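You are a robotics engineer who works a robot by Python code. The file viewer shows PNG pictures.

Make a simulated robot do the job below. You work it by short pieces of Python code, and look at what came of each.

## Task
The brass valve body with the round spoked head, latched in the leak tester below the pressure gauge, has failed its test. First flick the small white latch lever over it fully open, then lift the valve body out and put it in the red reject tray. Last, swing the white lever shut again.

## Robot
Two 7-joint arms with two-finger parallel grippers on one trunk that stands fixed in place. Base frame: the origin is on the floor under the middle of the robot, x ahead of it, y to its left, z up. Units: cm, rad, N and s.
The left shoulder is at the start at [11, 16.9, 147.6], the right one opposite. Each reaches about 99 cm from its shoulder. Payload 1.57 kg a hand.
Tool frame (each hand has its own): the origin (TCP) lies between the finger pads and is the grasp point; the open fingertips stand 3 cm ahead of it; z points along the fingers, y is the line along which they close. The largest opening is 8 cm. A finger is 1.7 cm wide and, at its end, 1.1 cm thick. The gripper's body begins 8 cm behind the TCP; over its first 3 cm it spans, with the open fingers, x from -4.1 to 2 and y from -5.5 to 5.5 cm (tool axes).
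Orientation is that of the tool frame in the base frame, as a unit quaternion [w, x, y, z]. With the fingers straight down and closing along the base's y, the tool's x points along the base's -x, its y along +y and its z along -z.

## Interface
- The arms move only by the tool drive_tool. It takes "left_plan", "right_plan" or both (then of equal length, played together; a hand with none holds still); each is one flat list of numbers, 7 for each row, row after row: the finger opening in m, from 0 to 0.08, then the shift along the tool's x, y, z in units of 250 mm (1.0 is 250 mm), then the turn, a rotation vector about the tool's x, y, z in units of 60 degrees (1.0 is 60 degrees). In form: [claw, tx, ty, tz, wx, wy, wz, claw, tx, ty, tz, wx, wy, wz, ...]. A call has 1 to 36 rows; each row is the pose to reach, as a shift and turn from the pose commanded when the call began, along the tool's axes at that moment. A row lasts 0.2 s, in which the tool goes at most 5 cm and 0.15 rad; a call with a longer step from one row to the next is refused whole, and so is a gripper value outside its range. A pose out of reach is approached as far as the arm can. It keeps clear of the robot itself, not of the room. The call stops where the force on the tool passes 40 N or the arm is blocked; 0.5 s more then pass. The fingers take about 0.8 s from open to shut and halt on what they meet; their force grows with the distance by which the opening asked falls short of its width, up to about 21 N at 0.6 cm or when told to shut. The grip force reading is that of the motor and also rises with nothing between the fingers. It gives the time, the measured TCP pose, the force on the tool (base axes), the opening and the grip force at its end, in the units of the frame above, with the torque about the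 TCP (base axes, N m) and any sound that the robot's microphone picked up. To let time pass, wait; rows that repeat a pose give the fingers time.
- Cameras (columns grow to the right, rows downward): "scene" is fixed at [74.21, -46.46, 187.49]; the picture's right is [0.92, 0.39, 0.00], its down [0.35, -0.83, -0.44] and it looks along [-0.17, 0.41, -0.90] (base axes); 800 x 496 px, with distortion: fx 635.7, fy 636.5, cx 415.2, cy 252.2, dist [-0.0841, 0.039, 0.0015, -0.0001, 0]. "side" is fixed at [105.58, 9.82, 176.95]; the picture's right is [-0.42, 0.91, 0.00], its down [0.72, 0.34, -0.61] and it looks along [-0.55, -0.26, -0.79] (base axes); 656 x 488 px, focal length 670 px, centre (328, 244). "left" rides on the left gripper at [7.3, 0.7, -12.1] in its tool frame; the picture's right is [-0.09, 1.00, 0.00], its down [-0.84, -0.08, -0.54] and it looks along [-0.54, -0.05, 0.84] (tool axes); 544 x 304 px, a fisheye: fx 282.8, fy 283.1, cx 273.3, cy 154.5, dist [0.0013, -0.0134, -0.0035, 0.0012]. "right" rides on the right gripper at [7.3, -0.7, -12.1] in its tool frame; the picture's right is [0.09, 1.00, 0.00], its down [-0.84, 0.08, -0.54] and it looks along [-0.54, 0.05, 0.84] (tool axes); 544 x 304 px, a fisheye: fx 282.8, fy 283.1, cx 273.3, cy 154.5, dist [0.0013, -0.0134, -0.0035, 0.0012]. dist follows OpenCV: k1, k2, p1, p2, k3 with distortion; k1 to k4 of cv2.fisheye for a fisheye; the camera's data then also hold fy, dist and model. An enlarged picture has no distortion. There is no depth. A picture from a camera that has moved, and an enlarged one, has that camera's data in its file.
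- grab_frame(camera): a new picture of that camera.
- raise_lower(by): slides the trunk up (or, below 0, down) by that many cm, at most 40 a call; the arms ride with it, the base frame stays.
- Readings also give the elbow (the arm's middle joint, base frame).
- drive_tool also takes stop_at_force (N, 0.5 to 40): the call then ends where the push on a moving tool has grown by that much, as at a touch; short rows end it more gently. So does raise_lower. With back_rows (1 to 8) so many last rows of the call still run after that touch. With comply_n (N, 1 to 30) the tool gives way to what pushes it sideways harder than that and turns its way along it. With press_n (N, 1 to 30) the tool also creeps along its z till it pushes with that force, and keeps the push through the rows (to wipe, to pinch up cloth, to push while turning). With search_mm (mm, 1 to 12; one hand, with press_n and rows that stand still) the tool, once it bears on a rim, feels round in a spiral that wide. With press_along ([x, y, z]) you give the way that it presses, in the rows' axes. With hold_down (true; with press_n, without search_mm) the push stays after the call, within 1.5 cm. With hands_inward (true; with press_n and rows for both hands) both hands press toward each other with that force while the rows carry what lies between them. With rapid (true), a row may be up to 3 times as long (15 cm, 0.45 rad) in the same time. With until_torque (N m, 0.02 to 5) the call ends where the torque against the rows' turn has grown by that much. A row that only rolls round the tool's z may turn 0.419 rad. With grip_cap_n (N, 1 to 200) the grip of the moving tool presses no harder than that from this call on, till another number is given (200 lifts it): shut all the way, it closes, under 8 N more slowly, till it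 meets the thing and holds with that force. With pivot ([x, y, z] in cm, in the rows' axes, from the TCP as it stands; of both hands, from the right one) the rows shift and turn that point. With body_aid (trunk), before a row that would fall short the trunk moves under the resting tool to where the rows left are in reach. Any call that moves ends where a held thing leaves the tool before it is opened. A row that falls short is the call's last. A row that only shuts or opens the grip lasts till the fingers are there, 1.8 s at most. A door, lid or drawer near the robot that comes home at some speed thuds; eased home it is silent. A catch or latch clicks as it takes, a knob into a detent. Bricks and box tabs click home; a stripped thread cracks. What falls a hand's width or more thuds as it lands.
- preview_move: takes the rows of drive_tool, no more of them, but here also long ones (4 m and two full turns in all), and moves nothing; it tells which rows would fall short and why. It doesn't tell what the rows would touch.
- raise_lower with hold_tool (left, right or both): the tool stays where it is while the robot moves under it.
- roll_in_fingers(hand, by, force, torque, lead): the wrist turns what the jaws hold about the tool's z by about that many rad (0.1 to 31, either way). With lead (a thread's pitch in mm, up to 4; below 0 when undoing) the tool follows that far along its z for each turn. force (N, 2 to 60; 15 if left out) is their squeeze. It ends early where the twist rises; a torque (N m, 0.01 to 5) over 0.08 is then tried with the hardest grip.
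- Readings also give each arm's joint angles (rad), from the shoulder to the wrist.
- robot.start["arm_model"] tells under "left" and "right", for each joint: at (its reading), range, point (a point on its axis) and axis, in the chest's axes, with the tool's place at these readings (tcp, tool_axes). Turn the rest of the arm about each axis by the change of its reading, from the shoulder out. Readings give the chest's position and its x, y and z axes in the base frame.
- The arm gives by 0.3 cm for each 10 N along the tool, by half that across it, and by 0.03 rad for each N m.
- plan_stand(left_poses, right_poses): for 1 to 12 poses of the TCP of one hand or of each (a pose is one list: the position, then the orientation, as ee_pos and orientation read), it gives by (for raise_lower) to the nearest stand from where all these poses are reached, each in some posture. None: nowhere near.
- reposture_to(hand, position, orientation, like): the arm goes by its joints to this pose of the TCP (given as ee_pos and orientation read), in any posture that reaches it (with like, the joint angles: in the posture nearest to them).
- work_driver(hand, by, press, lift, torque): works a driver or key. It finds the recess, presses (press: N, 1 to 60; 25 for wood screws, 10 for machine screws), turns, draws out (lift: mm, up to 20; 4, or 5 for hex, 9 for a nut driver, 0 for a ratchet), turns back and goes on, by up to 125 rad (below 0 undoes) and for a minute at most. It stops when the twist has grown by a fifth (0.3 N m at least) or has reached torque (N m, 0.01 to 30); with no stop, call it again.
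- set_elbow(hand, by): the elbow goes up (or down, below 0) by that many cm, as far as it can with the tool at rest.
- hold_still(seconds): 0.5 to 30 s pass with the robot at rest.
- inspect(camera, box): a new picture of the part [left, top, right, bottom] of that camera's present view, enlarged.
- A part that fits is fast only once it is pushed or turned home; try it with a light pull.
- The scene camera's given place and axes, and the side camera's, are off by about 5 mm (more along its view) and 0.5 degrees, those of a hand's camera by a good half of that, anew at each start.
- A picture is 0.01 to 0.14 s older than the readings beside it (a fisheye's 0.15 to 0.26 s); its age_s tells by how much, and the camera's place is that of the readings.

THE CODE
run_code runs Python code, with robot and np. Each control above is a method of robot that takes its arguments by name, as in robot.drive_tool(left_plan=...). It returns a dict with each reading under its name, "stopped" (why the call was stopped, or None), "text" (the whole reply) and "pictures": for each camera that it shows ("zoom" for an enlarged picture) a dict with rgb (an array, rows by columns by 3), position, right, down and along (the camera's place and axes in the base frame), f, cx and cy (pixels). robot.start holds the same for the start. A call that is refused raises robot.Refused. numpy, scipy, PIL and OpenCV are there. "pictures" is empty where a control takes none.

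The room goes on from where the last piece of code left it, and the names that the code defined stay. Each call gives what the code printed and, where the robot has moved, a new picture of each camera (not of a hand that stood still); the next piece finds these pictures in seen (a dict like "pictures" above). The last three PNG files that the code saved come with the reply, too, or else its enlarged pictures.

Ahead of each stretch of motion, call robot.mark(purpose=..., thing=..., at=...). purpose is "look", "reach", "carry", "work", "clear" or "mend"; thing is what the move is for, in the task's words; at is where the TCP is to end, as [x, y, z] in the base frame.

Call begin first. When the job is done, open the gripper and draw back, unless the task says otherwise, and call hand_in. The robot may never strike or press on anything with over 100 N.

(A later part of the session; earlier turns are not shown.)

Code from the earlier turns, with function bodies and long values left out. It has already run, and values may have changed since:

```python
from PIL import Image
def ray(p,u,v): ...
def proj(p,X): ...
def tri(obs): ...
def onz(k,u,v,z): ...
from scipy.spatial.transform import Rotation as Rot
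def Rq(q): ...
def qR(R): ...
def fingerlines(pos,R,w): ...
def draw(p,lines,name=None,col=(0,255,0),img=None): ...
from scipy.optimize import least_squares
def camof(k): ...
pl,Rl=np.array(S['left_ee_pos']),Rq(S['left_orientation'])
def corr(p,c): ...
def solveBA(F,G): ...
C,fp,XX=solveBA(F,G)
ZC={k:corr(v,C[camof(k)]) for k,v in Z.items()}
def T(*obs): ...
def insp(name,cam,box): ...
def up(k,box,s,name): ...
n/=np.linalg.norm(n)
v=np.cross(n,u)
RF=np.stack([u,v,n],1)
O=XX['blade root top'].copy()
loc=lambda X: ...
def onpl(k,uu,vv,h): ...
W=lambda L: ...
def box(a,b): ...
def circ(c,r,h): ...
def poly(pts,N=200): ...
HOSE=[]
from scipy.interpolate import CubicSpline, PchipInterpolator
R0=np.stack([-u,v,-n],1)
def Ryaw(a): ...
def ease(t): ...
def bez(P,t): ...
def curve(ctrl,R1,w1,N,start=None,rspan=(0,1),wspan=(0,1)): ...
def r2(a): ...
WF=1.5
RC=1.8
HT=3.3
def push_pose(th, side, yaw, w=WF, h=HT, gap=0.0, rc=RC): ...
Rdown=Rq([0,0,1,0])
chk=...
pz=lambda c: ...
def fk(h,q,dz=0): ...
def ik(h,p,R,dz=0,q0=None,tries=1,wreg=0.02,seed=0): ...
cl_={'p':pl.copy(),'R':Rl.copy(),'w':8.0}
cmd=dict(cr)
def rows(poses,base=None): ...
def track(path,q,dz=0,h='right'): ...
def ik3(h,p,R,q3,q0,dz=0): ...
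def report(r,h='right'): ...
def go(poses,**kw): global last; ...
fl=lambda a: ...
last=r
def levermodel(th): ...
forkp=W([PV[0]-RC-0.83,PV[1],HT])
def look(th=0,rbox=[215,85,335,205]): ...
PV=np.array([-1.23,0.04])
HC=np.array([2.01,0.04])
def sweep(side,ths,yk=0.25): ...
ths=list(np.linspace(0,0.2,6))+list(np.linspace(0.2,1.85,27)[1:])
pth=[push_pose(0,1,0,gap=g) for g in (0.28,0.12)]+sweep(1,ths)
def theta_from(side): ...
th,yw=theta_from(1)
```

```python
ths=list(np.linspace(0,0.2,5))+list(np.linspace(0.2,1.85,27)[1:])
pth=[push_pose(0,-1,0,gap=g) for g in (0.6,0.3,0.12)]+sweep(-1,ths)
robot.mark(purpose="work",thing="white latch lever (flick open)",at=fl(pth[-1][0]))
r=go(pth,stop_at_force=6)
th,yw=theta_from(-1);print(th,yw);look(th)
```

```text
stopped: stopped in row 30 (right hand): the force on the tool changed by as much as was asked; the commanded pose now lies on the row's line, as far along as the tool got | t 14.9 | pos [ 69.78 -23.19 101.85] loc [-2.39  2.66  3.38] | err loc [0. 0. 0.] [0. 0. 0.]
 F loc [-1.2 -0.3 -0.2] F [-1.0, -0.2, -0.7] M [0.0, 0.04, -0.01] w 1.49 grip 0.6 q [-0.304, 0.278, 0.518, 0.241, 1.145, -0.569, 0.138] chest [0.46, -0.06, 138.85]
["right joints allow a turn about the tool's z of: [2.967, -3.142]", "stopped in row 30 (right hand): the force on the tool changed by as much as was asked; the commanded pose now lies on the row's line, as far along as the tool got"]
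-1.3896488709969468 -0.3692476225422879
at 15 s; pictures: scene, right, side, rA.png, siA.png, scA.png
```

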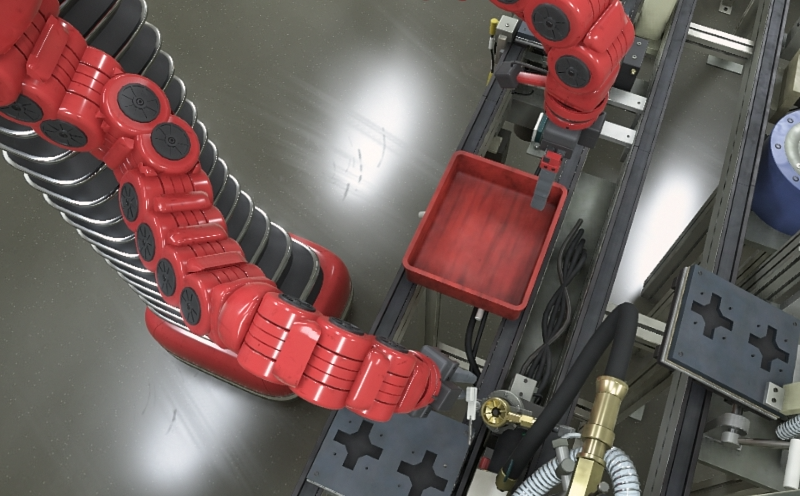

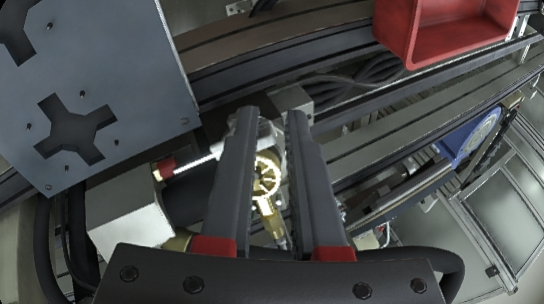

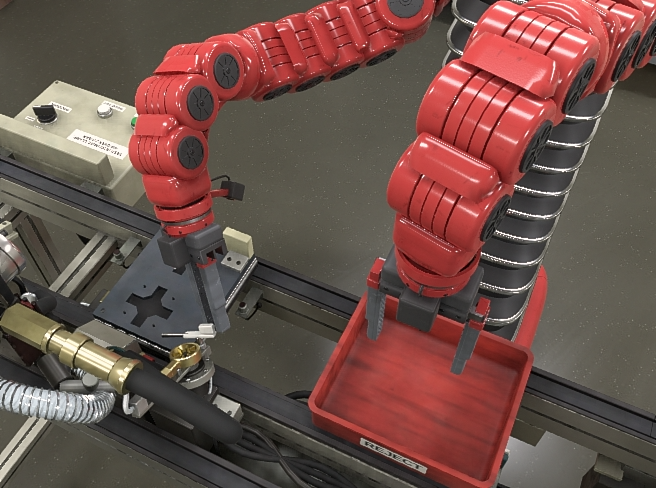

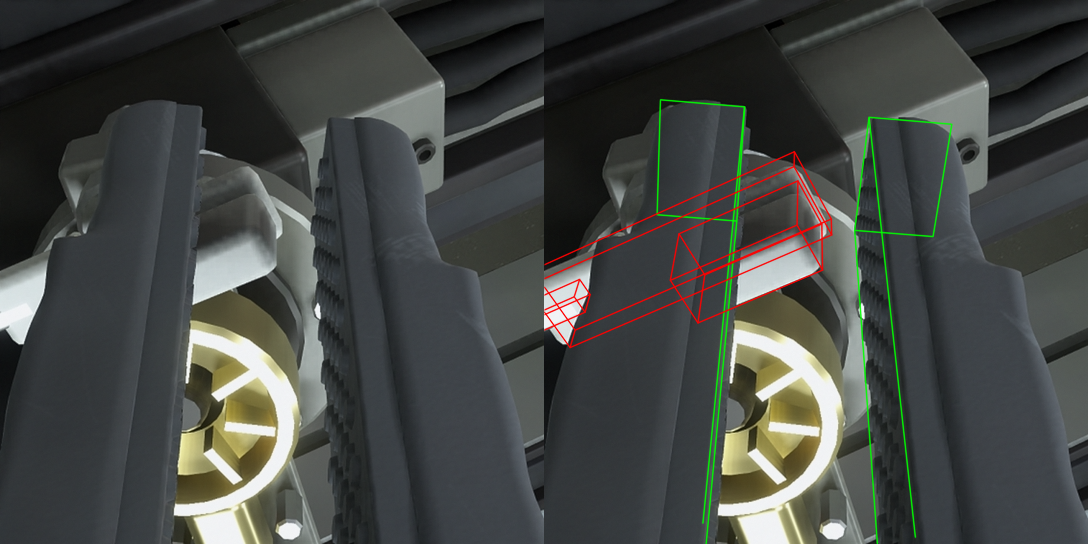

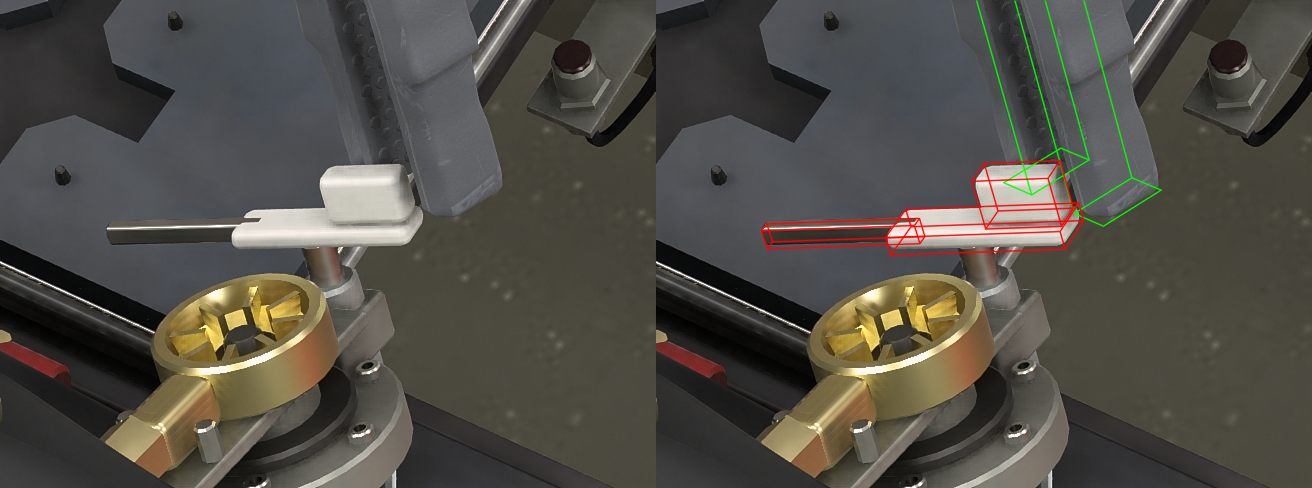

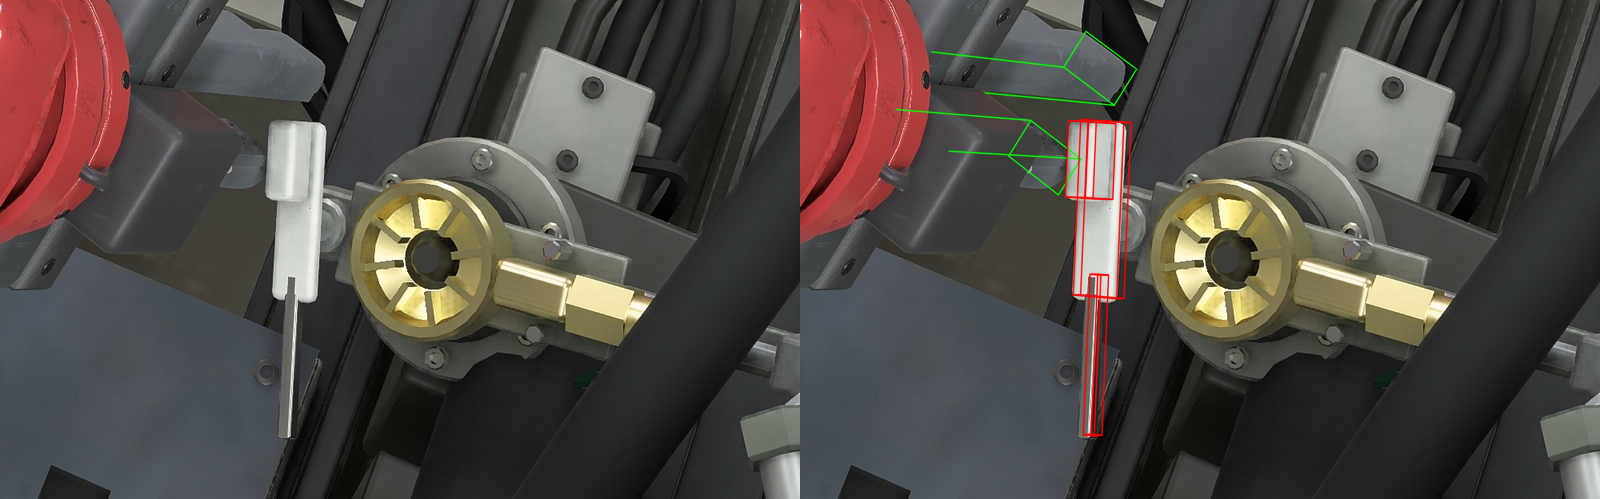

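```python
tip=T(('siA',108,227),('scA',285,436));root=T(('siA',260,219),('scA',291,277));print(tip,root)
a,b=loc(tip[0]),loc(root[0]);print(a,b,np.degrees(np.arctan2(a[1]-b[1],a[0]-b[0])))
# pivot from both poses
a0,b0=loc(XX['blade tip top']),loc(XX['blade root top'])
ang=np.arctan2(a[1]-b[1],a[0]-b[0])-np.arctan2(a0[1]-b0[1],a0[0]-b0[0])
pv=np.linalg.solve(np.eye(2)-r2(ang),(a+b)[:2]/2-r2(ang)@(a0+b0)[:2]/2);print(np.degrees(ang),pv)
print('hub top',loc(T(('siA',238,337),('scA',430,257))[0]))
insp('siB','side',[155,330,225,382]);insp('scB','scene',[470,388,546,436]);insp('lB','left',[55,85,135,165])
```

```text
(array([ 74.03, -29.17,  97.11]), [0.01, 0.01]) (array([ 72.75, -25.6 ,  98.13]), [0.01, 0.01])
[-0.4  -5.12 -0.06] [-1.12 -1.26 -0.01] -79.4341267288685
-79.87260627703388 [-1.31410265  0.03694905]
hub top [ 2.11  0.05 -0.95]
at 15 s; pictures: 089_zoom.png, 090_zoom.png, 091_zoom.png
```

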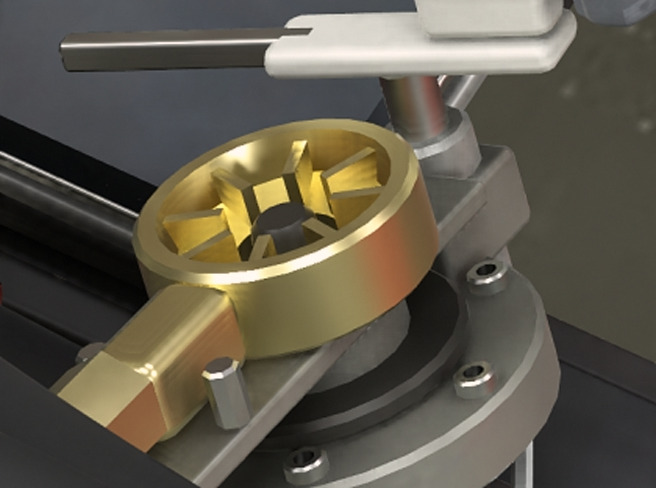

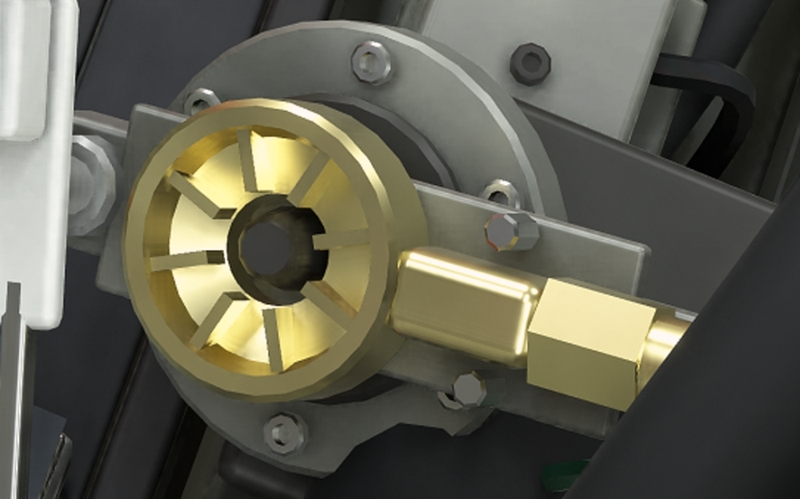

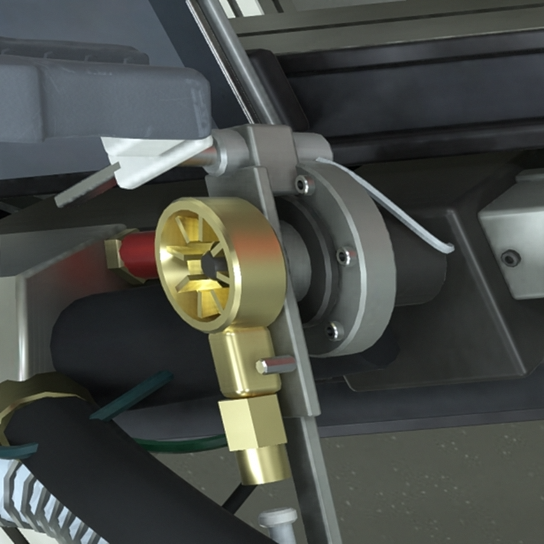

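```python
PV=np.array([-1.31,0.04]);THO=-np.radians(80)
H=np.array([loc(h) for h in HOSE]+[loc([84.6,-13.5,109.8]),loc([86.49,-9.52,112.76])]);Hd=np.stack([np.interp(np.linspace(0,len(H)-1,200),range(len(H)),H[:,i]) for i in range(3)],1)
def raydist(k,a,b):
    o,d=ray(ZC[k],a,b);X=W(Hd)-o;D=np.linalg.norm(X-np.outer(X@d,d),axis=1);return D.min().round(2),Hd[D.argmin()].round(1)
print(raydist('scB',700,315),raydist('scB',630,412),raydist('sc1',640,315),raydist('lB',200,482),raydist('lB',250,523),raydist('l1',200,487))
def onp(k,a,b,vv=0.04):
    o,d=ray(ZC[k],a,b);t=((O+vv*v-o)@v)/(d@v);return loc(o+t*d)
print('tail end',onp('lB',266,484),'hex',onp('lB',260,450),onp('lB',248,398))
def cyl_u(u0,u1,r): return np.array([[x,0.04+r*np.cos(a),-1.3+r*np.sin(a)] for x in np.linspace(u0,u1,6) for a in np.linspace(0,6.28,20)])
VP=np.vstack([circ(HC,1.95,h) for h in (-.6,-1,-1.5,-1.97)]+[circ(HC,r_,-1.97) for r_ in (.6,.9,1.2,1.6)]+[circ(HC,.6,-1.4)]+[cyl_u(3.9,5.95,.75),cyl_u(5.95,7.45,.85),cyl_u(7.45,8.6,.6)])
LP=np.array([[x,y,z] for x in np.linspace(-3.85,.55,25) for y in (-.57,.63) for z in (-.5,-.25,0)]+[[x,y,z] for x in np.linspace(-3.8,-1.9,10) for y in (-.35,.41) for z in (.3,.6,.9,1.27)]+[[x,.18,z] for x in np.linspace(0,3.95,20) for z in (-.5,0)]);LP[:,:2]=(LP[:,:2]-PV)@r2(THO).T+PV
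from scipy.spatial.distance import cdist
PINS=np.vstack([circ([2.1,.05],.35,h) for h in (-.95,-1.3,-1.6)]);SP=np.vstack([circ(c,.25,h) for c in ([5.11,1.05],[5.05,-1.05]) for h in (-1.15,-1.5)])
G0=np.array([HC[0],HC[1],-1.3]);HG=1.15
def vpose(d,pitch,yaw):
    Rl_=Rot.from_rotvec([0,0,yaw]).as_matrix()@Rot.from_rotvec([0,pitch,0]).as_matrix()
    return Rl_,G0+d
def clear(Rl_,g):
    X=(VP-G0)@Rl_.T+g
    return [round(float(x),2) for x in (cdist(X,Hd).min()-1.4,cdist(X,LP).min(),cdist(X,PINS).min(),cdist(X,SP).min(),X[:,2].min()+2.15)]
KEY=np.array([[0,0,0,0,0],[0,0,.6,.03,0],[-.05,0,1.3,.10,0.02],[-.15,.5,1.9,.15,.15],[-.15,1.5,2.7,.15,.33],[-.2,2.8,4.0,.15,.40],[-.8,4.5,5.8,.15,.40]])
sp=PchipInterpolator(np.arange(len(KEY)),KEY)
for t in np.arange(0,6.01,.33333):
    k=sp(t);print(k.round(2),clear(*vpose(k[:3],k[3],k[4])))
```

```text
(np.float64(0.76), array([9.6, 0.7, 1.8])) (np.float64(0.84), array([ 9. , -0.8,  1.6])) (np.float64(1.75), array([9.6, 0.7, 1.8])) (np.float64(1.4), array([ 9.1, -0.5,  1.7])) (np.float64(1.28), array([10.2,  2.2,  1.9])) (np.float64(1.19), array([9.5, 0.5, 1.7]))
tail end [ 8.71  0.04 -1.01] hex [ 7.65  0.04 -1.07] [ 6.04  0.04 -1.09]
[0. 0. 0. 0. 0.] [1.06, 0.74, 0.19, 0.07, 0.0]
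[0.   0.   0.19 0.01 0.  ] [0.91, 0.75, 0.18, 0.02, 0.16]
[0.   0.   0.39 0.02 0.  ] [0.79, 0.75, 0.15, 0.08, 0.3]
[0.   0.   0.6  0.03 0.  ] [0.67, 0.75, 0.16, 0.12, 0.44]
[-0.01  0.    0.83  0.05  0.  ] [0.58, 0.72, 0.18, 0.17, 0.56]
[-0.03  0.    1.07  0.08  0.01] [0.53, 0.7, 0.08, 0.26, 0.66]
[-0.05  0.    1.3   0.1   0.02] [0.48, 0.63, 0.23, 0.37, 0.76]
[-0.09  0.08  1.5   0.12  0.05] [0.5, 0.6, 0.41, 0.34, 0.85]
[-0.13  0.27  1.69  0.14  0.1 ] [0.59, 0.58, 0.59, 0.32, 0.94]
[-0.15  0.5   1.9   0.15  0.15] [0.65, 0.64, 0.79, 0.4, 1.1]
[-0.15  0.77  2.14  0.15  0.21] [0.73, 0.79, 1.04, 0.69, 1.34]
[-0.15  1.12  2.4   0.15  0.28] [0.9, 0.93, 1.31, 1.13, 1.6]
[-0.15  1.5   2.7   0.15  0.33] [1.06, 1.0, 1.64, 1.7, 1.9]
[-0.16  1.9   3.07  0.15  0.36] [1.19, 1.06, 2.04, 2.28, 2.27]
[-0.17  2.33  3.51  0.15  0.39] [1.36, 1.24, 2.51, 2.86, 2.71]
[-0.2   2.8   4.    0.15  0.4 ] [1.56, 1.57, 3.06, 3.4, 3.2]
[-0.3   3.32  4.54  0.15  0.4 ] [1.87, 1.98, 3.71, 4.07, 3.74]
[-0.52  3.89  5.14  0.15  0.4 ] [2.38, 2.48, 4.46, 4.85, 4.34]
[-0.8   4.5   5.8   0.15  0.4 ] [3.05, 3.11, 5.32, 5.74, 5.0]
at 15 s; pictures: none, as the robot has not moved
```

```python
E=[('scB',700,315),('scB',630,412),('sc1',640,315),('sc1',545,290),('lB',200,482),('lB',250,523),('l1',200,487)]
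def f(x):
    r=[]
    for k,a,b in E:
        o,d=ray(ZC[k],a,b);X=W(Hd+[x[0],0,x[1]])-o;r.append(np.linalg.norm(X-np.outer(X@d,d),axis=1).min()-x[2])
    return r
s=least_squares(f,[.3,0,1.3],diff_step=1e-2);print(s.x,s.fun.round(2))
Hd2=Hd+[s.x[0],0,s.x[1]]
def fpts(p,R,w):
    P_=[[x,s_*(w/2+y),z] for s_ in (-1,1) for x in np.linspace(-.85,.85,7) for y in (0,.37,.73,1.1) for z in (3,2.5,2,1.5,1)]+[[x,s_*(w/2+y),z] for s_ in (-1,1) for x in (-.85,.85) for y in (0,1.6) for z in (.5,0,-1,-2)]
    return (np.array(P_)@R.T+p-O)@RF
def spl(keys,N):
    # keys: t,u,v,h,yaw,w in the fixture frame
    keys=np.array(keys,float);sp=PchipInterpolator(keys[:,0],keys[:,1:]);return [(W(k[:3]),Ryaw(k[3]),k[4]) for k in sp(np.linspace(keys[0,0],keys[-1,0],N+1)[1:])]
c=(cmd['p']-O)@RF
pre=spl([[0,*c,yw,WF],[.5,c[0]-.25,c[1]-.03,4.7,yw*.9,WF],[1.0,-1.5,2.0,5.7,yw*.55,3.3],[1.6,1.3,.4,5.3,yw*.1,5.4],[2.0,HC[0],HC[1],4.2,0,5.4],[2.4,HC[0],HC[1],3.0,0,5.4]],12)
for p,R,w in pre:
    X=fpts(p,R,w);print(loc(p),round(w,1),cdist(X,LP).min().round(2),cdist(X,VP).min().round(2),(cdist(X,Hd).min()-1.4).round(2))
print(robot.preview_move(right_plan=rows(pre))['text'])
```

```text
[ 0.42458118 -0.3870212   1.28662767] [-0.05  0.03 -0.    0.01  0.07 -0.06  0.01]
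[-2.59  2.65  3.95] 1.5 0.11 2.88 9.69
[-2.64  2.64  4.46] 1.5 0.23 3.21 9.7
[-2.57  2.58  4.95] 1.6 0.68 3.47 9.58
[-2.12  2.34  5.46] 2.4 1.19 3.54 8.97
[-1.5  2.   5.7] 3.3 1.44 3.47 8.1
[-0.61  1.49  5.65] 4.2 1.7 3.26 6.85
[0.49 0.86 5.5 ] 5.0 1.94 3.11 5.29
[1.3 0.4 5.3] 5.4 2.26 2.93 4.15
[1.78 0.15 4.84] 5.4 2.3 2.52 3.46
[2.01 0.04 4.2 ] 5.4 2.03 1.95 3.11
[2.01 0.04 3.61] 5.4 1.74 1.43 3.11
[2.01 0.04 3.  ] 5.4 1.63 0.96 3.11
every row is in reach
at 15 s; pictures: scene, side
```

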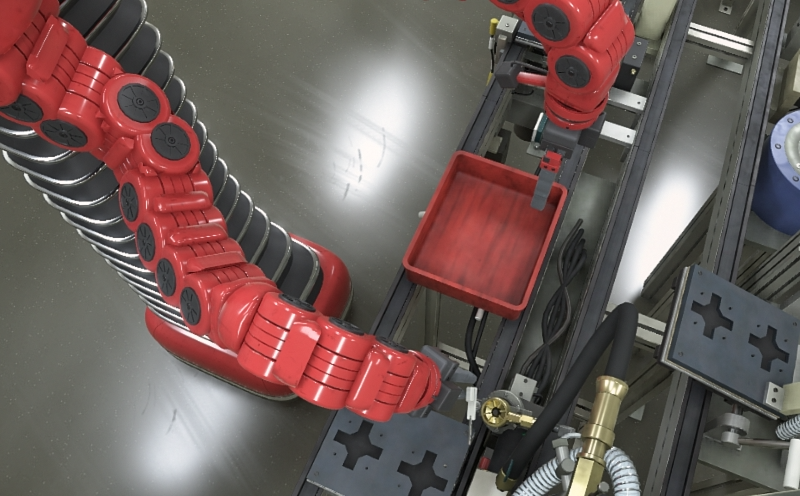

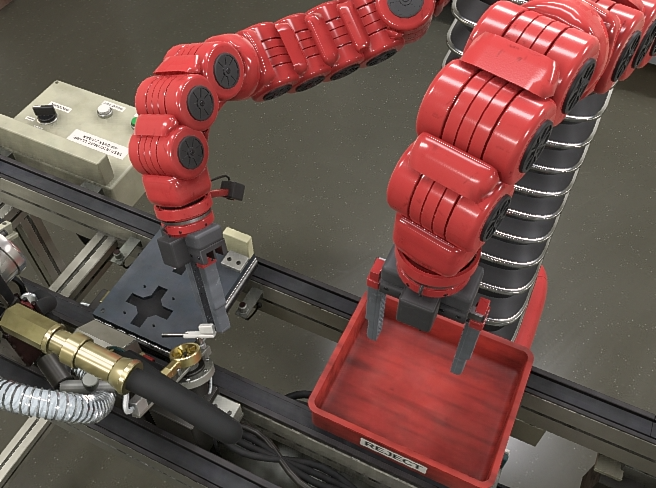

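```python
pre=spl([[0,*c,yw,WF],[.5,c[0]-.25,c[1]-.03,4.7,yw*.9,WF],[1.0,-1.5,2.0,5.7,yw*.55,3.3],[1.6,1.3,.4,5.3,yw*.1,5.4],[2.0,HC[0],HC[1],4.1,0,5.4],[2.6,HC[0],HC[1],1.8,0,5.4],[3.0,HC[0],HC[1],HG,0,5.4]],15)
robot.mark(purpose="reach",thing="brass valve body",at=fl(pre[-1][0]))
r=go(pre)
def levermodel(th):
    L=box([-3.8,-.35,-.02],[-1.9,.41,1.27])+box([-3.85,-.57,-.5],[.55,.63,-.02])+box([0,-.12,-.5],[3.95,.18,0]);out=[]
    for l in L:
        l=l.copy();l[:,:2]=(l[:,:2]-PV)@r2(th).T+PV;out.append(W(l))
    return out
look(THO,[190,60,360,230])
```

```text
stopped: None | t 18.1 | pos [ 74.94 -24.71 100.65] loc [1.89 0.05 1.08] | err loc [-0.12  0.01 -0.07] [ 0.01  0.07 -0.74]
 F loc [-0.2 -0.4  0.9] F [-0.4, -0.7, 0.6] M [0.01, 0.0, 0.01] w 5.38 grip 0.1 q [-0.138, 0.386, 0.33, 0.14, 0.749, -0.531, -0.447] chest [0.51, -0.04, 138.85]
["right joints allow a turn about the tool's z of: [3.665, -2.618]"]
at 18 s; pictures: scene, right, side, rA.png, siA.png, scA.png
```

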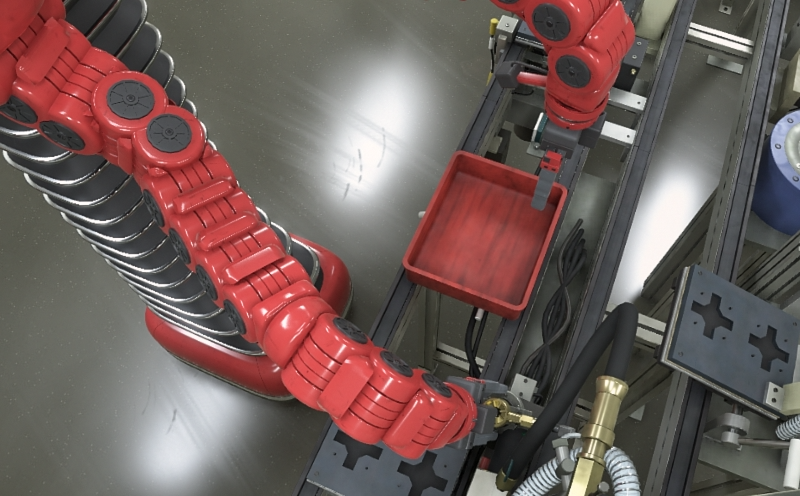

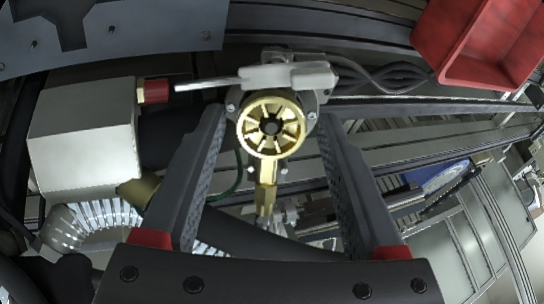

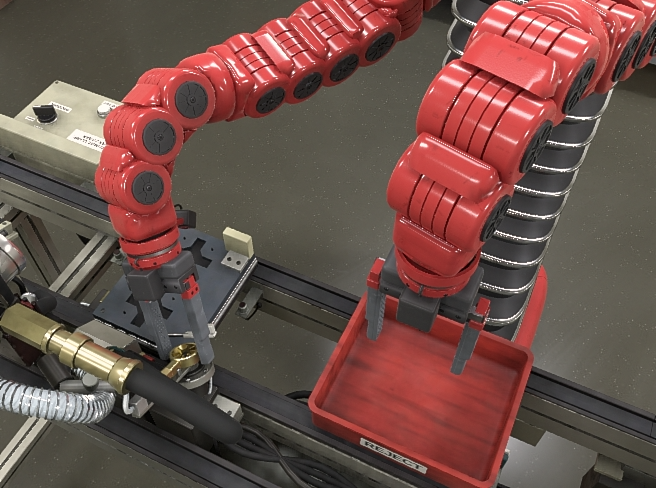

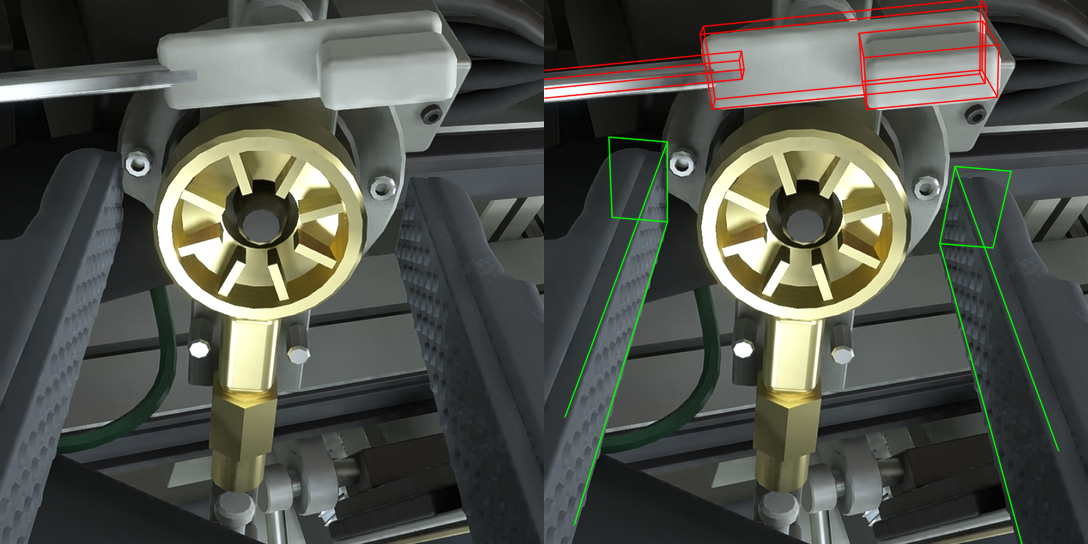

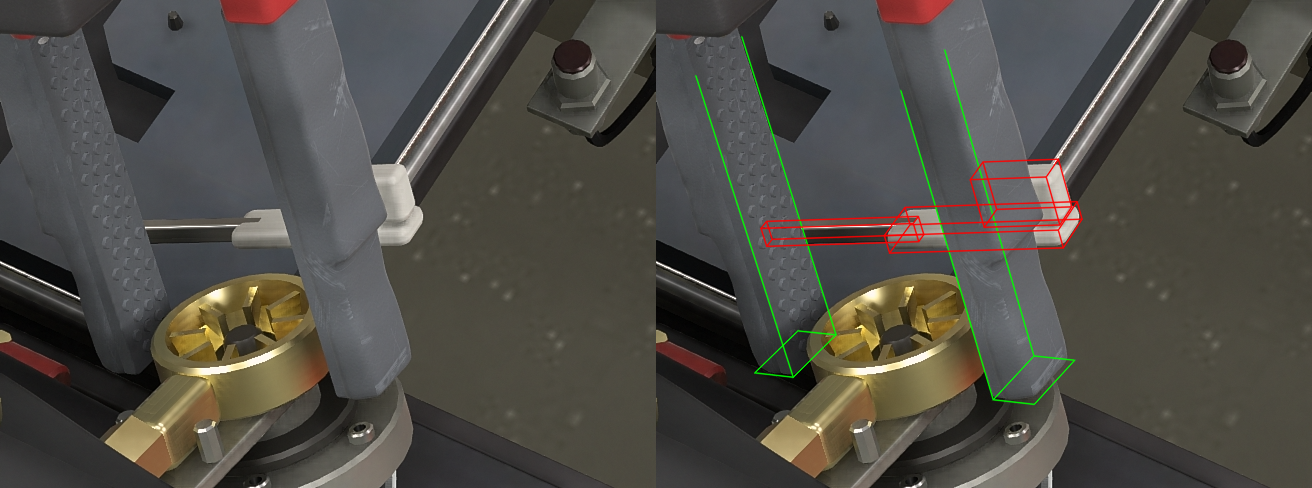

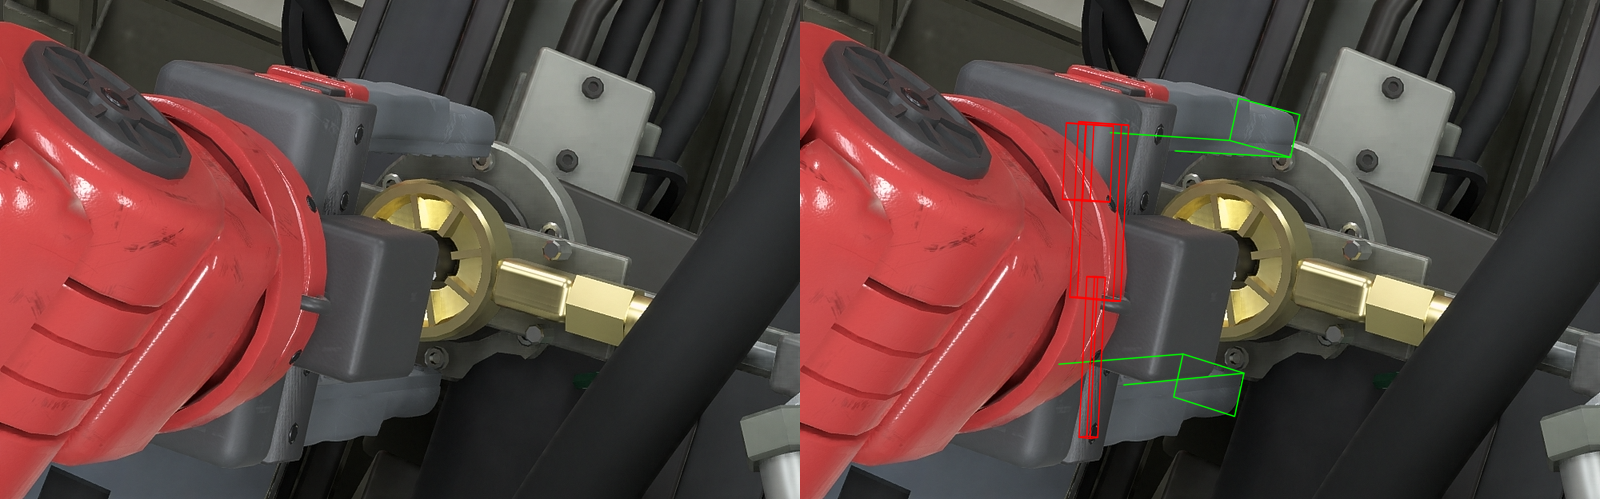

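```python
cmd.update(p=np.array(last['right_ee_pos']),R=Rq(last['right_orientation']))
gp=W([HC[0],HC[1]+0.01,1.12])
r=go([(gp,R0,3.0)]*5)
p=insp('rA','right',[190,60,360,230])
```

```text
stopped: None | t 19.2 | pos [ 75.1  -24.79 100.72] loc [ 2.06 -0.02  1.12] | err loc [ 0.05 -0.07 -0.  ] [ 0.04 -0.05 -0.01]
 F loc [-1.1  0.7  0.1] F [-1.2, 0.6, -0.1] M [-0.01, 0.05, -0.01] w 3.98 grip 21.0 q [-0.131, 0.386, 0.326, 0.141, 0.747, -0.529, -0.456] chest [0.5, -0.05, 138.85]
["right joints allow a turn about the tool's z of: [3.84, -2.618]"]
at 19 s; pictures: scene, right, side, 100_zoom.png
```

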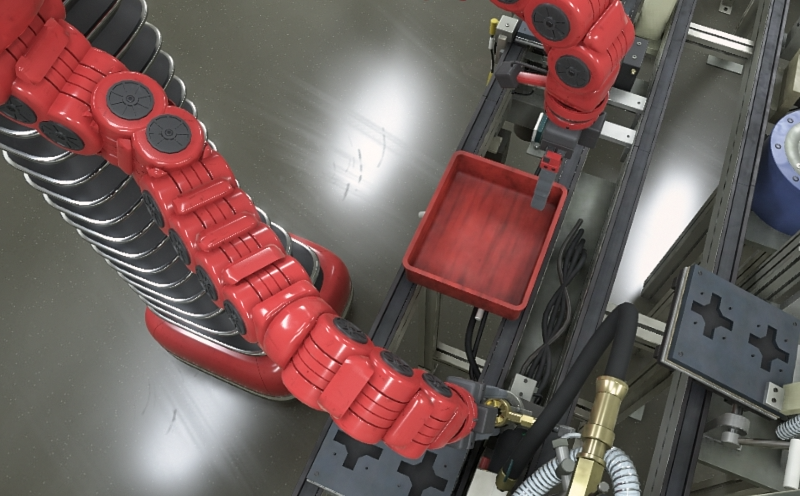

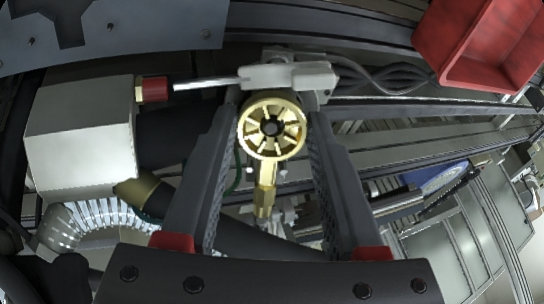

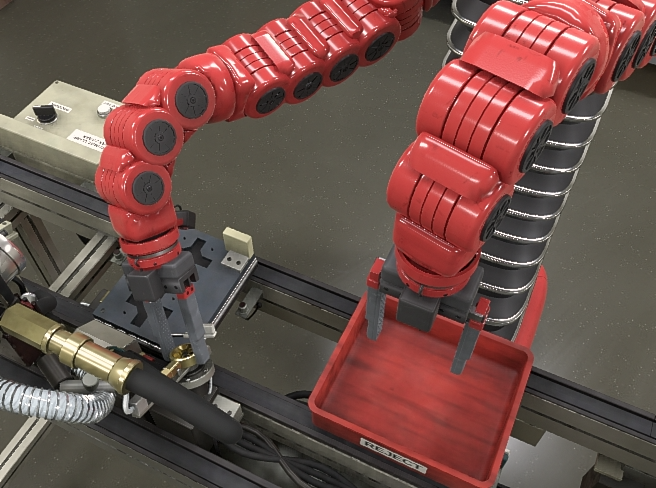

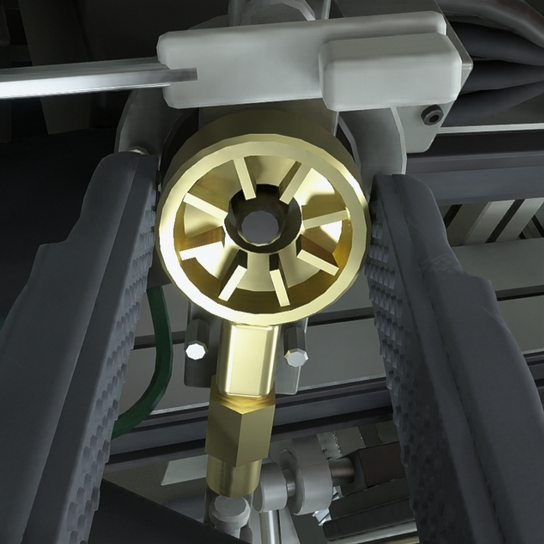

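```python
grip_p=cmd['p'].copy();gl=(grip_p-O)@RF
KEY=np.array([[0,0,0,0,0],[0,0,.55,.03,0],[-.03,0,1.2,.10,0.0],[-.15,.45,1.85,.16,.13],[-.2,1.5,2.6,.16,.32],[-.3,2.8,3.9,.16,.38]])
sp=PchipInterpolator([0,3,6,9,12,15],KEY);lift=[]
for t in range(1,16):
    k=sp(t);Rl_,g=vpose(k[:3],k[3],k[4]);p=W(Rl_@(gl-G0)+g);R=RF@Rl_@RF.T@R0;lift.append((p,R,3.0))
    X=(VP-G0)@Rl_.T+g
    print(k.round(2),clear(Rl_,g),(cdist(X,Hd2).min()-1.29).round(2),cdist(fpts(p,R,4),LP).min().round(2))
print(lift[-1][0],lift[-1][1].round(2))
Rtray=Rot.from_rotvec([0,0,0.35]).as_matrix()@Rdown
tp=np.array([62.5,3.5,95.0])
carry=curve([lift[-1][0]+RF@[-2.5,4,6],[64,-2,110],tp+[0,0,11],tp],Rtray,3.0,16,start=lift[-1],rspan=(0.1,.85))
VT=(W(VP)-grip_p)@R0
for p,R,w in carry:
    X=VT@R.T+p;Xl=(X-O)@RF;print(p.round(1),'low',X[:,2].min().round(1),'y',X[:,1].min().round(1),X[:,1].max().round(1),'hose',(cdist(Xl,Hd).min()-1.4).round(1),'lever',cdist(Xl,LP).min().round(1))
lpath=curve([[69,26,118.5]],Rl,8.0,11,start=(pl,Rl,8.0));lpath+=[lpath[-1]]*5
print(robot.preview_move(right_plan=rows(lift+carry),left_plan=rows([(pl,Rl,8.0)]*15+lpath,cl_))['text'])
```

```text
[0.   0.   0.17 0.01 0.  ] [0.93, 0.74, 0.17, 0.02, 0.14] 0.81 1.59
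[0.   0.   0.36 0.02 0.  ] [0.82, 0.75, 0.15, 0.11, 0.27] 0.71 1.59
[0.   0.   0.55 0.03 0.  ] [0.71, 0.75, 0.18, 0.08, 0.39] 0.61 1.6
[-0.    0.    0.76  0.05  0.  ] [0.64, 0.74, 0.14, 0.17, 0.49] 0.54 1.58
[-0.02  0.    0.98  0.08  0.  ] [0.59, 0.72, 0.13, 0.22, 0.58] 0.51 1.57
[-0.03  0.    1.2   0.1   0.  ] [0.54, 0.66, 0.14, 0.33, 0.66] 0.46 1.51
[-0.06  0.07  1.41  0.13  0.02] [0.55, 0.62, 0.32, 0.34, 0.74] 0.5 1.5
[-0.11  0.24  1.63  0.15  0.07] [0.64, 0.59, 0.53, 0.26, 0.83] 0.64 1.53
[-0.15  0.45  1.85  0.16  0.13] [0.69, 0.61, 0.73, 0.34, 1.0] 0.77 1.61
[-0.17  0.73  2.08  0.16  0.2 ] [0.77, 0.75, 0.97, 0.56, 1.22] 0.94 1.69
[-0.18  1.1   2.32  0.16  0.27] [0.97, 0.89, 1.22, 1.0, 1.46] 1.21 1.67
[-0.2   1.5   2.6   0.16  0.32] [1.14, 0.94, 1.53, 1.56, 1.75] 1.46 1.77
[-0.23  1.9   2.96  0.16  0.35] [1.26, 0.98, 1.91, 2.14, 2.11] 1.64 1.86
[-0.26  2.34  3.4   0.16  0.37] [1.41, 1.12, 2.38, 2.79, 2.55] 1.86 2.08
[-0.3   2.8   3.9   0.16  0.38] [1.58, 1.44, 2.96, 3.35, 3.05] 2.08 2.5
[ 73.28368773 -23.36981973 105.05502599] [[-0.85 -0.49  0.22]
 [-0.42  0.86  0.3 ]
 [-0.33  0.16 -0.93]]
[ 73.1 -23.3 105.3] low 101.7 y -24.6 -19.3 hose 1.7 lever 1.6
[ 72.4 -22.9 105.9] low 102.3 y -24.3 -18.9 hose 2.3 lever 2.1
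[ 71.5 -22.  106.8] low 103.2 y -23.4 -18.0 hose 3.5 lever 2.8
[ 70.3 -20.2 107.7] low 104.1 y -21.6 -16.3 hose 5.0 lever 4.1
[ 69.  -17.6 108.3] low 104.8 y -19.0 -13.7 hose 7.0 lever 6.2
[ 67.6 -14.2 108.7] low 105.2 y -15.7 -10.4 hose 9.3 lever 9.1
[ 66.3 -10.4 108.5] low 105.1 y -12.0 -6.8 hose 11.9 lever 12.6
[ 65.2  -6.6 107.9] low 104.5 y -8.3 -3.2 hose 14.8 lever 16.0
[ 64.2  -3.2 106.7] low 103.4 y -5.0 0.1 hose 17.8 lever 19.0
[ 63.5  -0.5 105.1] low 101.9 y -2.4 2.6 hose 20.4 lever 21.3
[ 63.    1.4 103.1] low 99.9 y -0.5 4.4 hose 22.7 lever 23.0
[ 62.7   2.6 100.9] low 97.7 y 0.6 5.5 hose 24.6 lever 24.1
[62.6  3.2 98.7] low 95.5 y 1.2 6.0 hose 26.2 lever 24.7
[62.5  3.4 96.8] low 93.5 y 1.5 6.3 hose 27.3 lever 25.1
[62.5  3.5 95.5] low 92.2 y 1.5 6.3 hose 28.1 lever 25.4
[62.5  3.5 95. ] low 91.7 y 1.5 6.3 hose 28.4 lever 25.5
every row is in reach
at 19 s; pictures: scene, side
```

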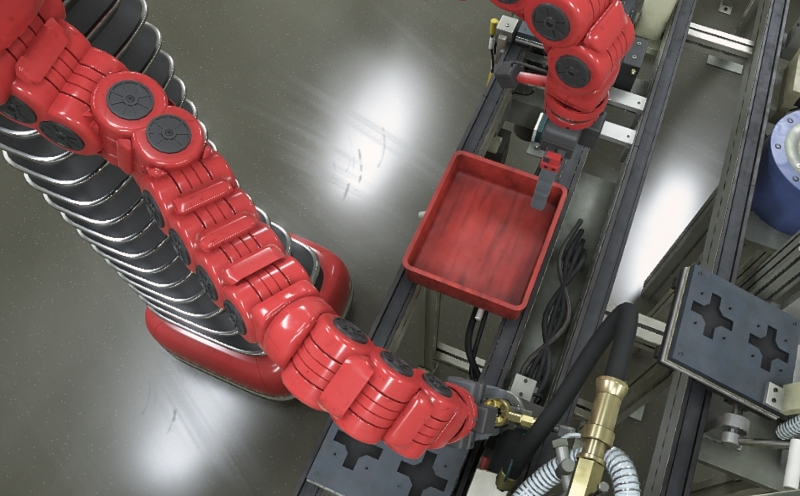

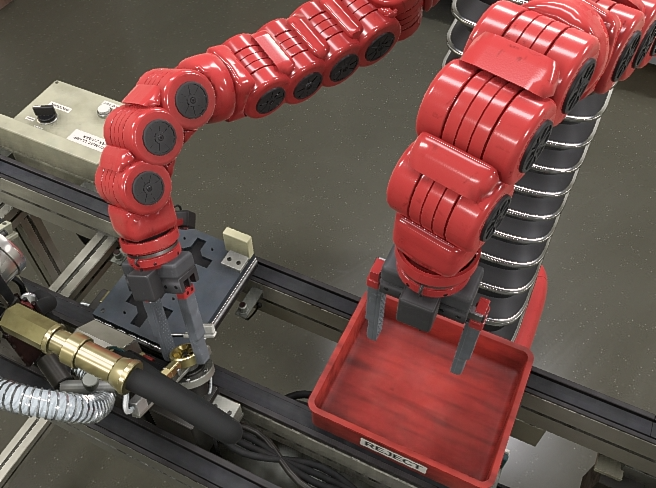

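```python
robot.mark(purpose="carry",thing="brass valve body to the red reject tray",at=[62.5,3.5,93.3])
r=go(lift,stop_at_force=9)
look(THO,[190,60,360,230])
```

```text
stopped: None | t 22.9 | pos [ 73.38 -23.37 104.91] loc [2.1  2.93 4.83] | err loc [ 0.03 -0.06 -0.16] [ 0.12 -0.08  0.01]
 F loc [-0.  -0.3 -1.6] F [0.6, 0.3, -1.5] M [-0.01, 0.03, 0.0] w 3.98 grip 21.5 q [0.028, 0.398, 0.19, 0.208, 0.534, -0.63, -0.649] chest [0.53, -0.1, 138.87]
["right joints allow a turn about the tool's z of: [4.014, -2.269]"]
at 23 s; pictures: scene, right, side, rA.png, siA.png, scA.png
```

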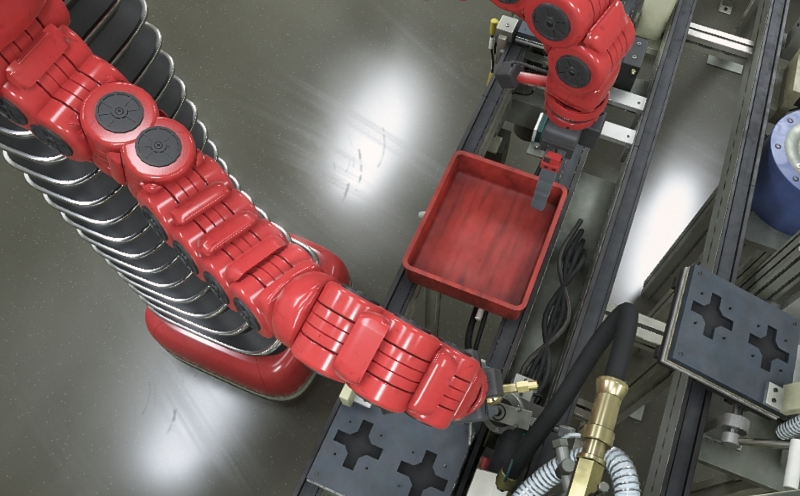

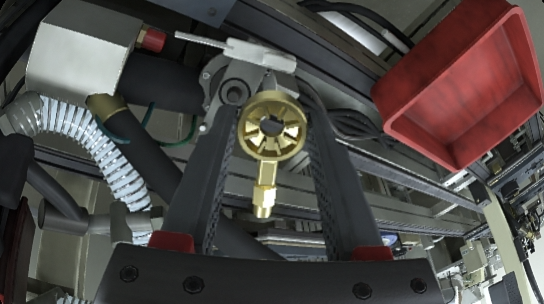

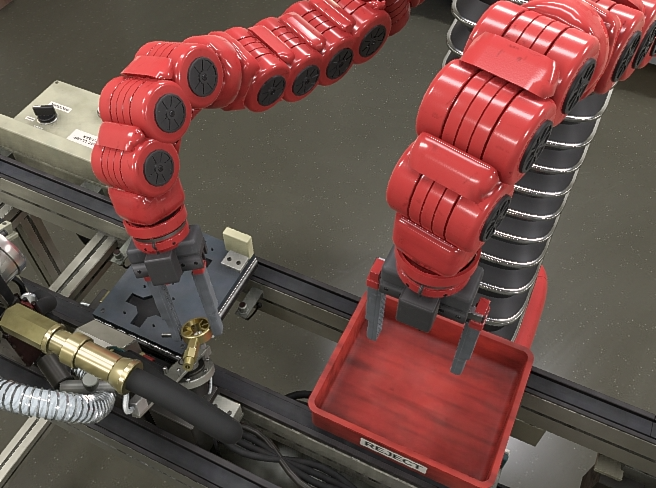

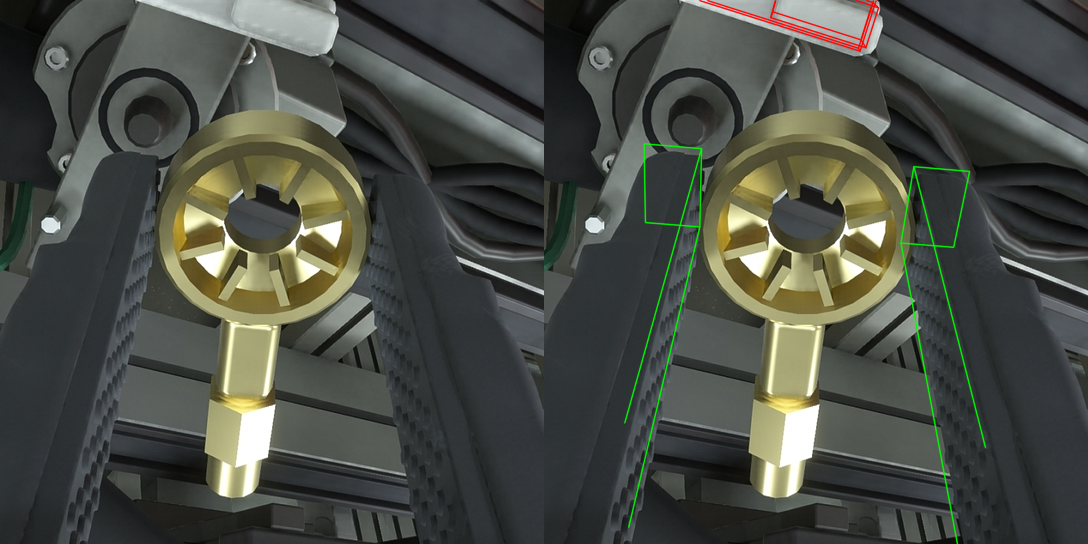

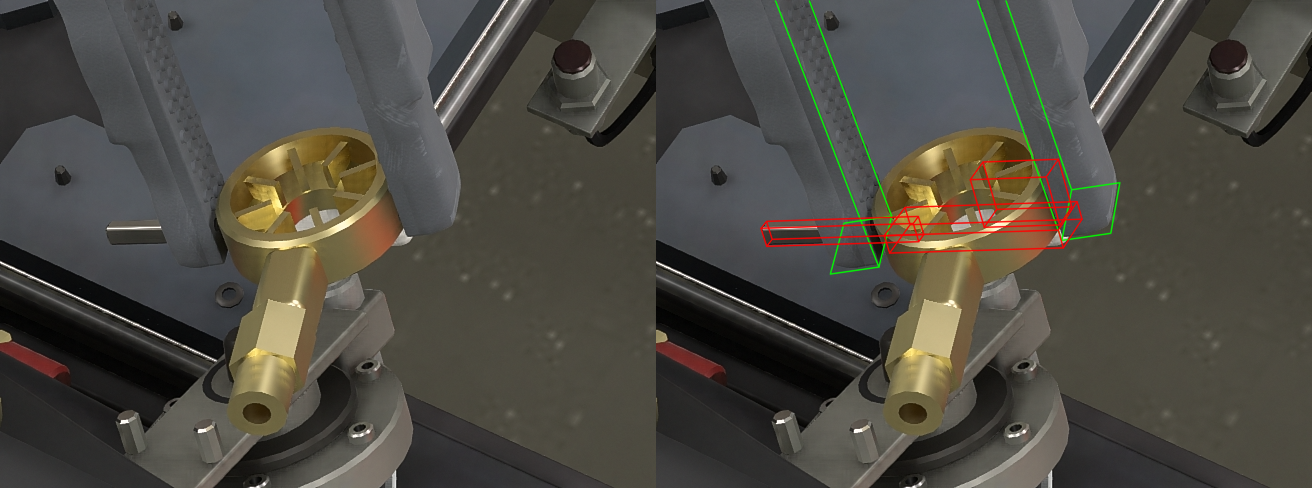

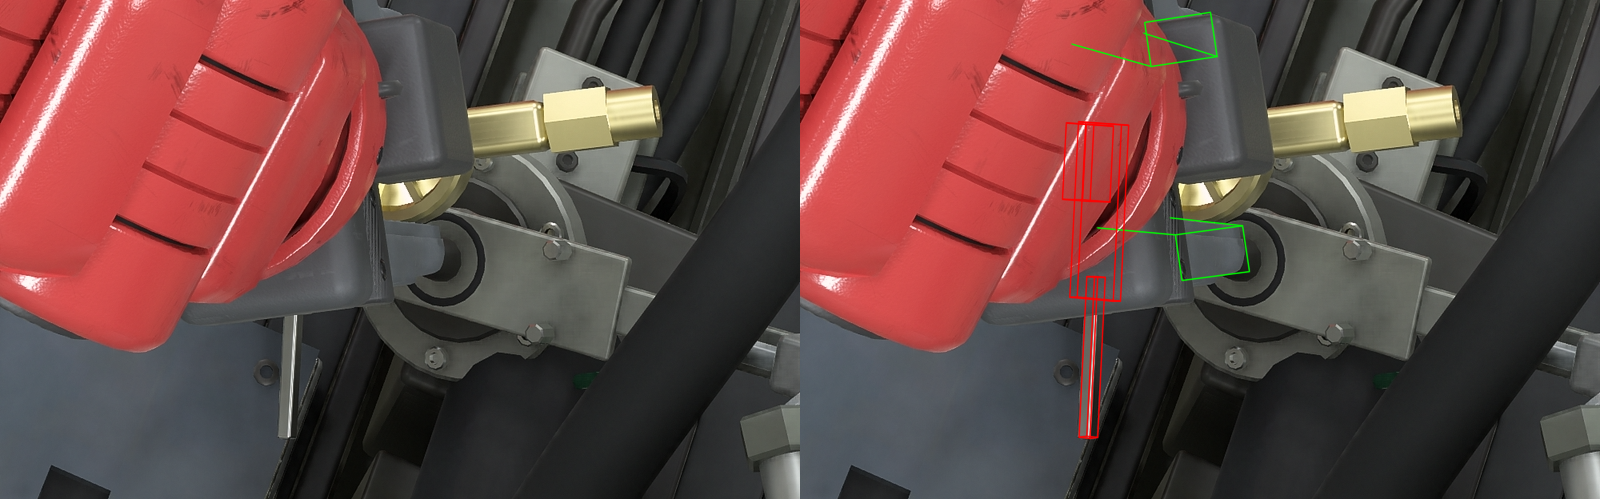

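```python
r=go(carry,left_plan=rows(lpath,cl_))
print(r['left_ee_pos'])
if r['stopped'] is None and np.linalg.norm(np.array(r['right_ee_pos'])-tp)<0.6 and r['right_width']>3.7:
    zs=[94.6,94.25,94.0,93.8,93.65,93.5,93.38,93.26,93.14,93.02,92.9,92.78,92.66,92.54]
    r=go([(np.array([tp[0],tp[1],z]),Rtray,3.0) for z in zs],stop_at_force=3)
    p=insp('siA','side',[370,320,480,410]);p=insp('rA','right',[190,60,360,230])
```

```text
stopped: None | t 27.6 | pos [62.54  3.54 94.97] loc [-11.19  26.47  -9.66] | err loc [ 0.03  0.02 -0.05] [-0.02 -0.26 -0.05]
 F loc [-0.8  0.2 -1.1] F [-0.4, 0.6, -1.2] M [0.0, -0.01, -0.01] w 3.98 grip 21.0 q [-1.126, 0.391, 0.499, 0.08, 0.335, -0.552, -0.148] chest [0.44, 0.14, 138.94]
["left joints allow a turn about the tool's z of: [2.967, -2.793]", "right joints allow a turn about the tool's z of: [3.142, -2.967]"]
[68.58, 26.22, 118.71]
stopped: stopped in row 8 (right hand): the force on the tool changed by as much as was asked; the commanded pose now lies on the row's line, as far along as the tool got | t 29.7 | pos [62.53  3.49 93.58] loc [-11.73  25.97 -10.84] | err loc [0. 0. 0.] [0. 0. 0.]
 F loc [-0.9  0.1 -0.3] F [-0.7, 0.2, -0.6] M [-0.03, 0.03, 0.03] w 3.98 grip 21.5 q [-1.105, 0.387, 0.482, 0.072, 0.332, -0.538, -0.148] chest [0.46, 0.15, 138.94]
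["right joints allow a turn about the tool's z of: [3.142, -2.967]", "stopped in row 8 (right hand): the force on the tool changed by as much as was asked; the commanded pose now lies on the row's line, as far along as the tool got"]
at 30 s; pictures: scene, right, left, side, 111_zoom.png, 112_zoom.png
```

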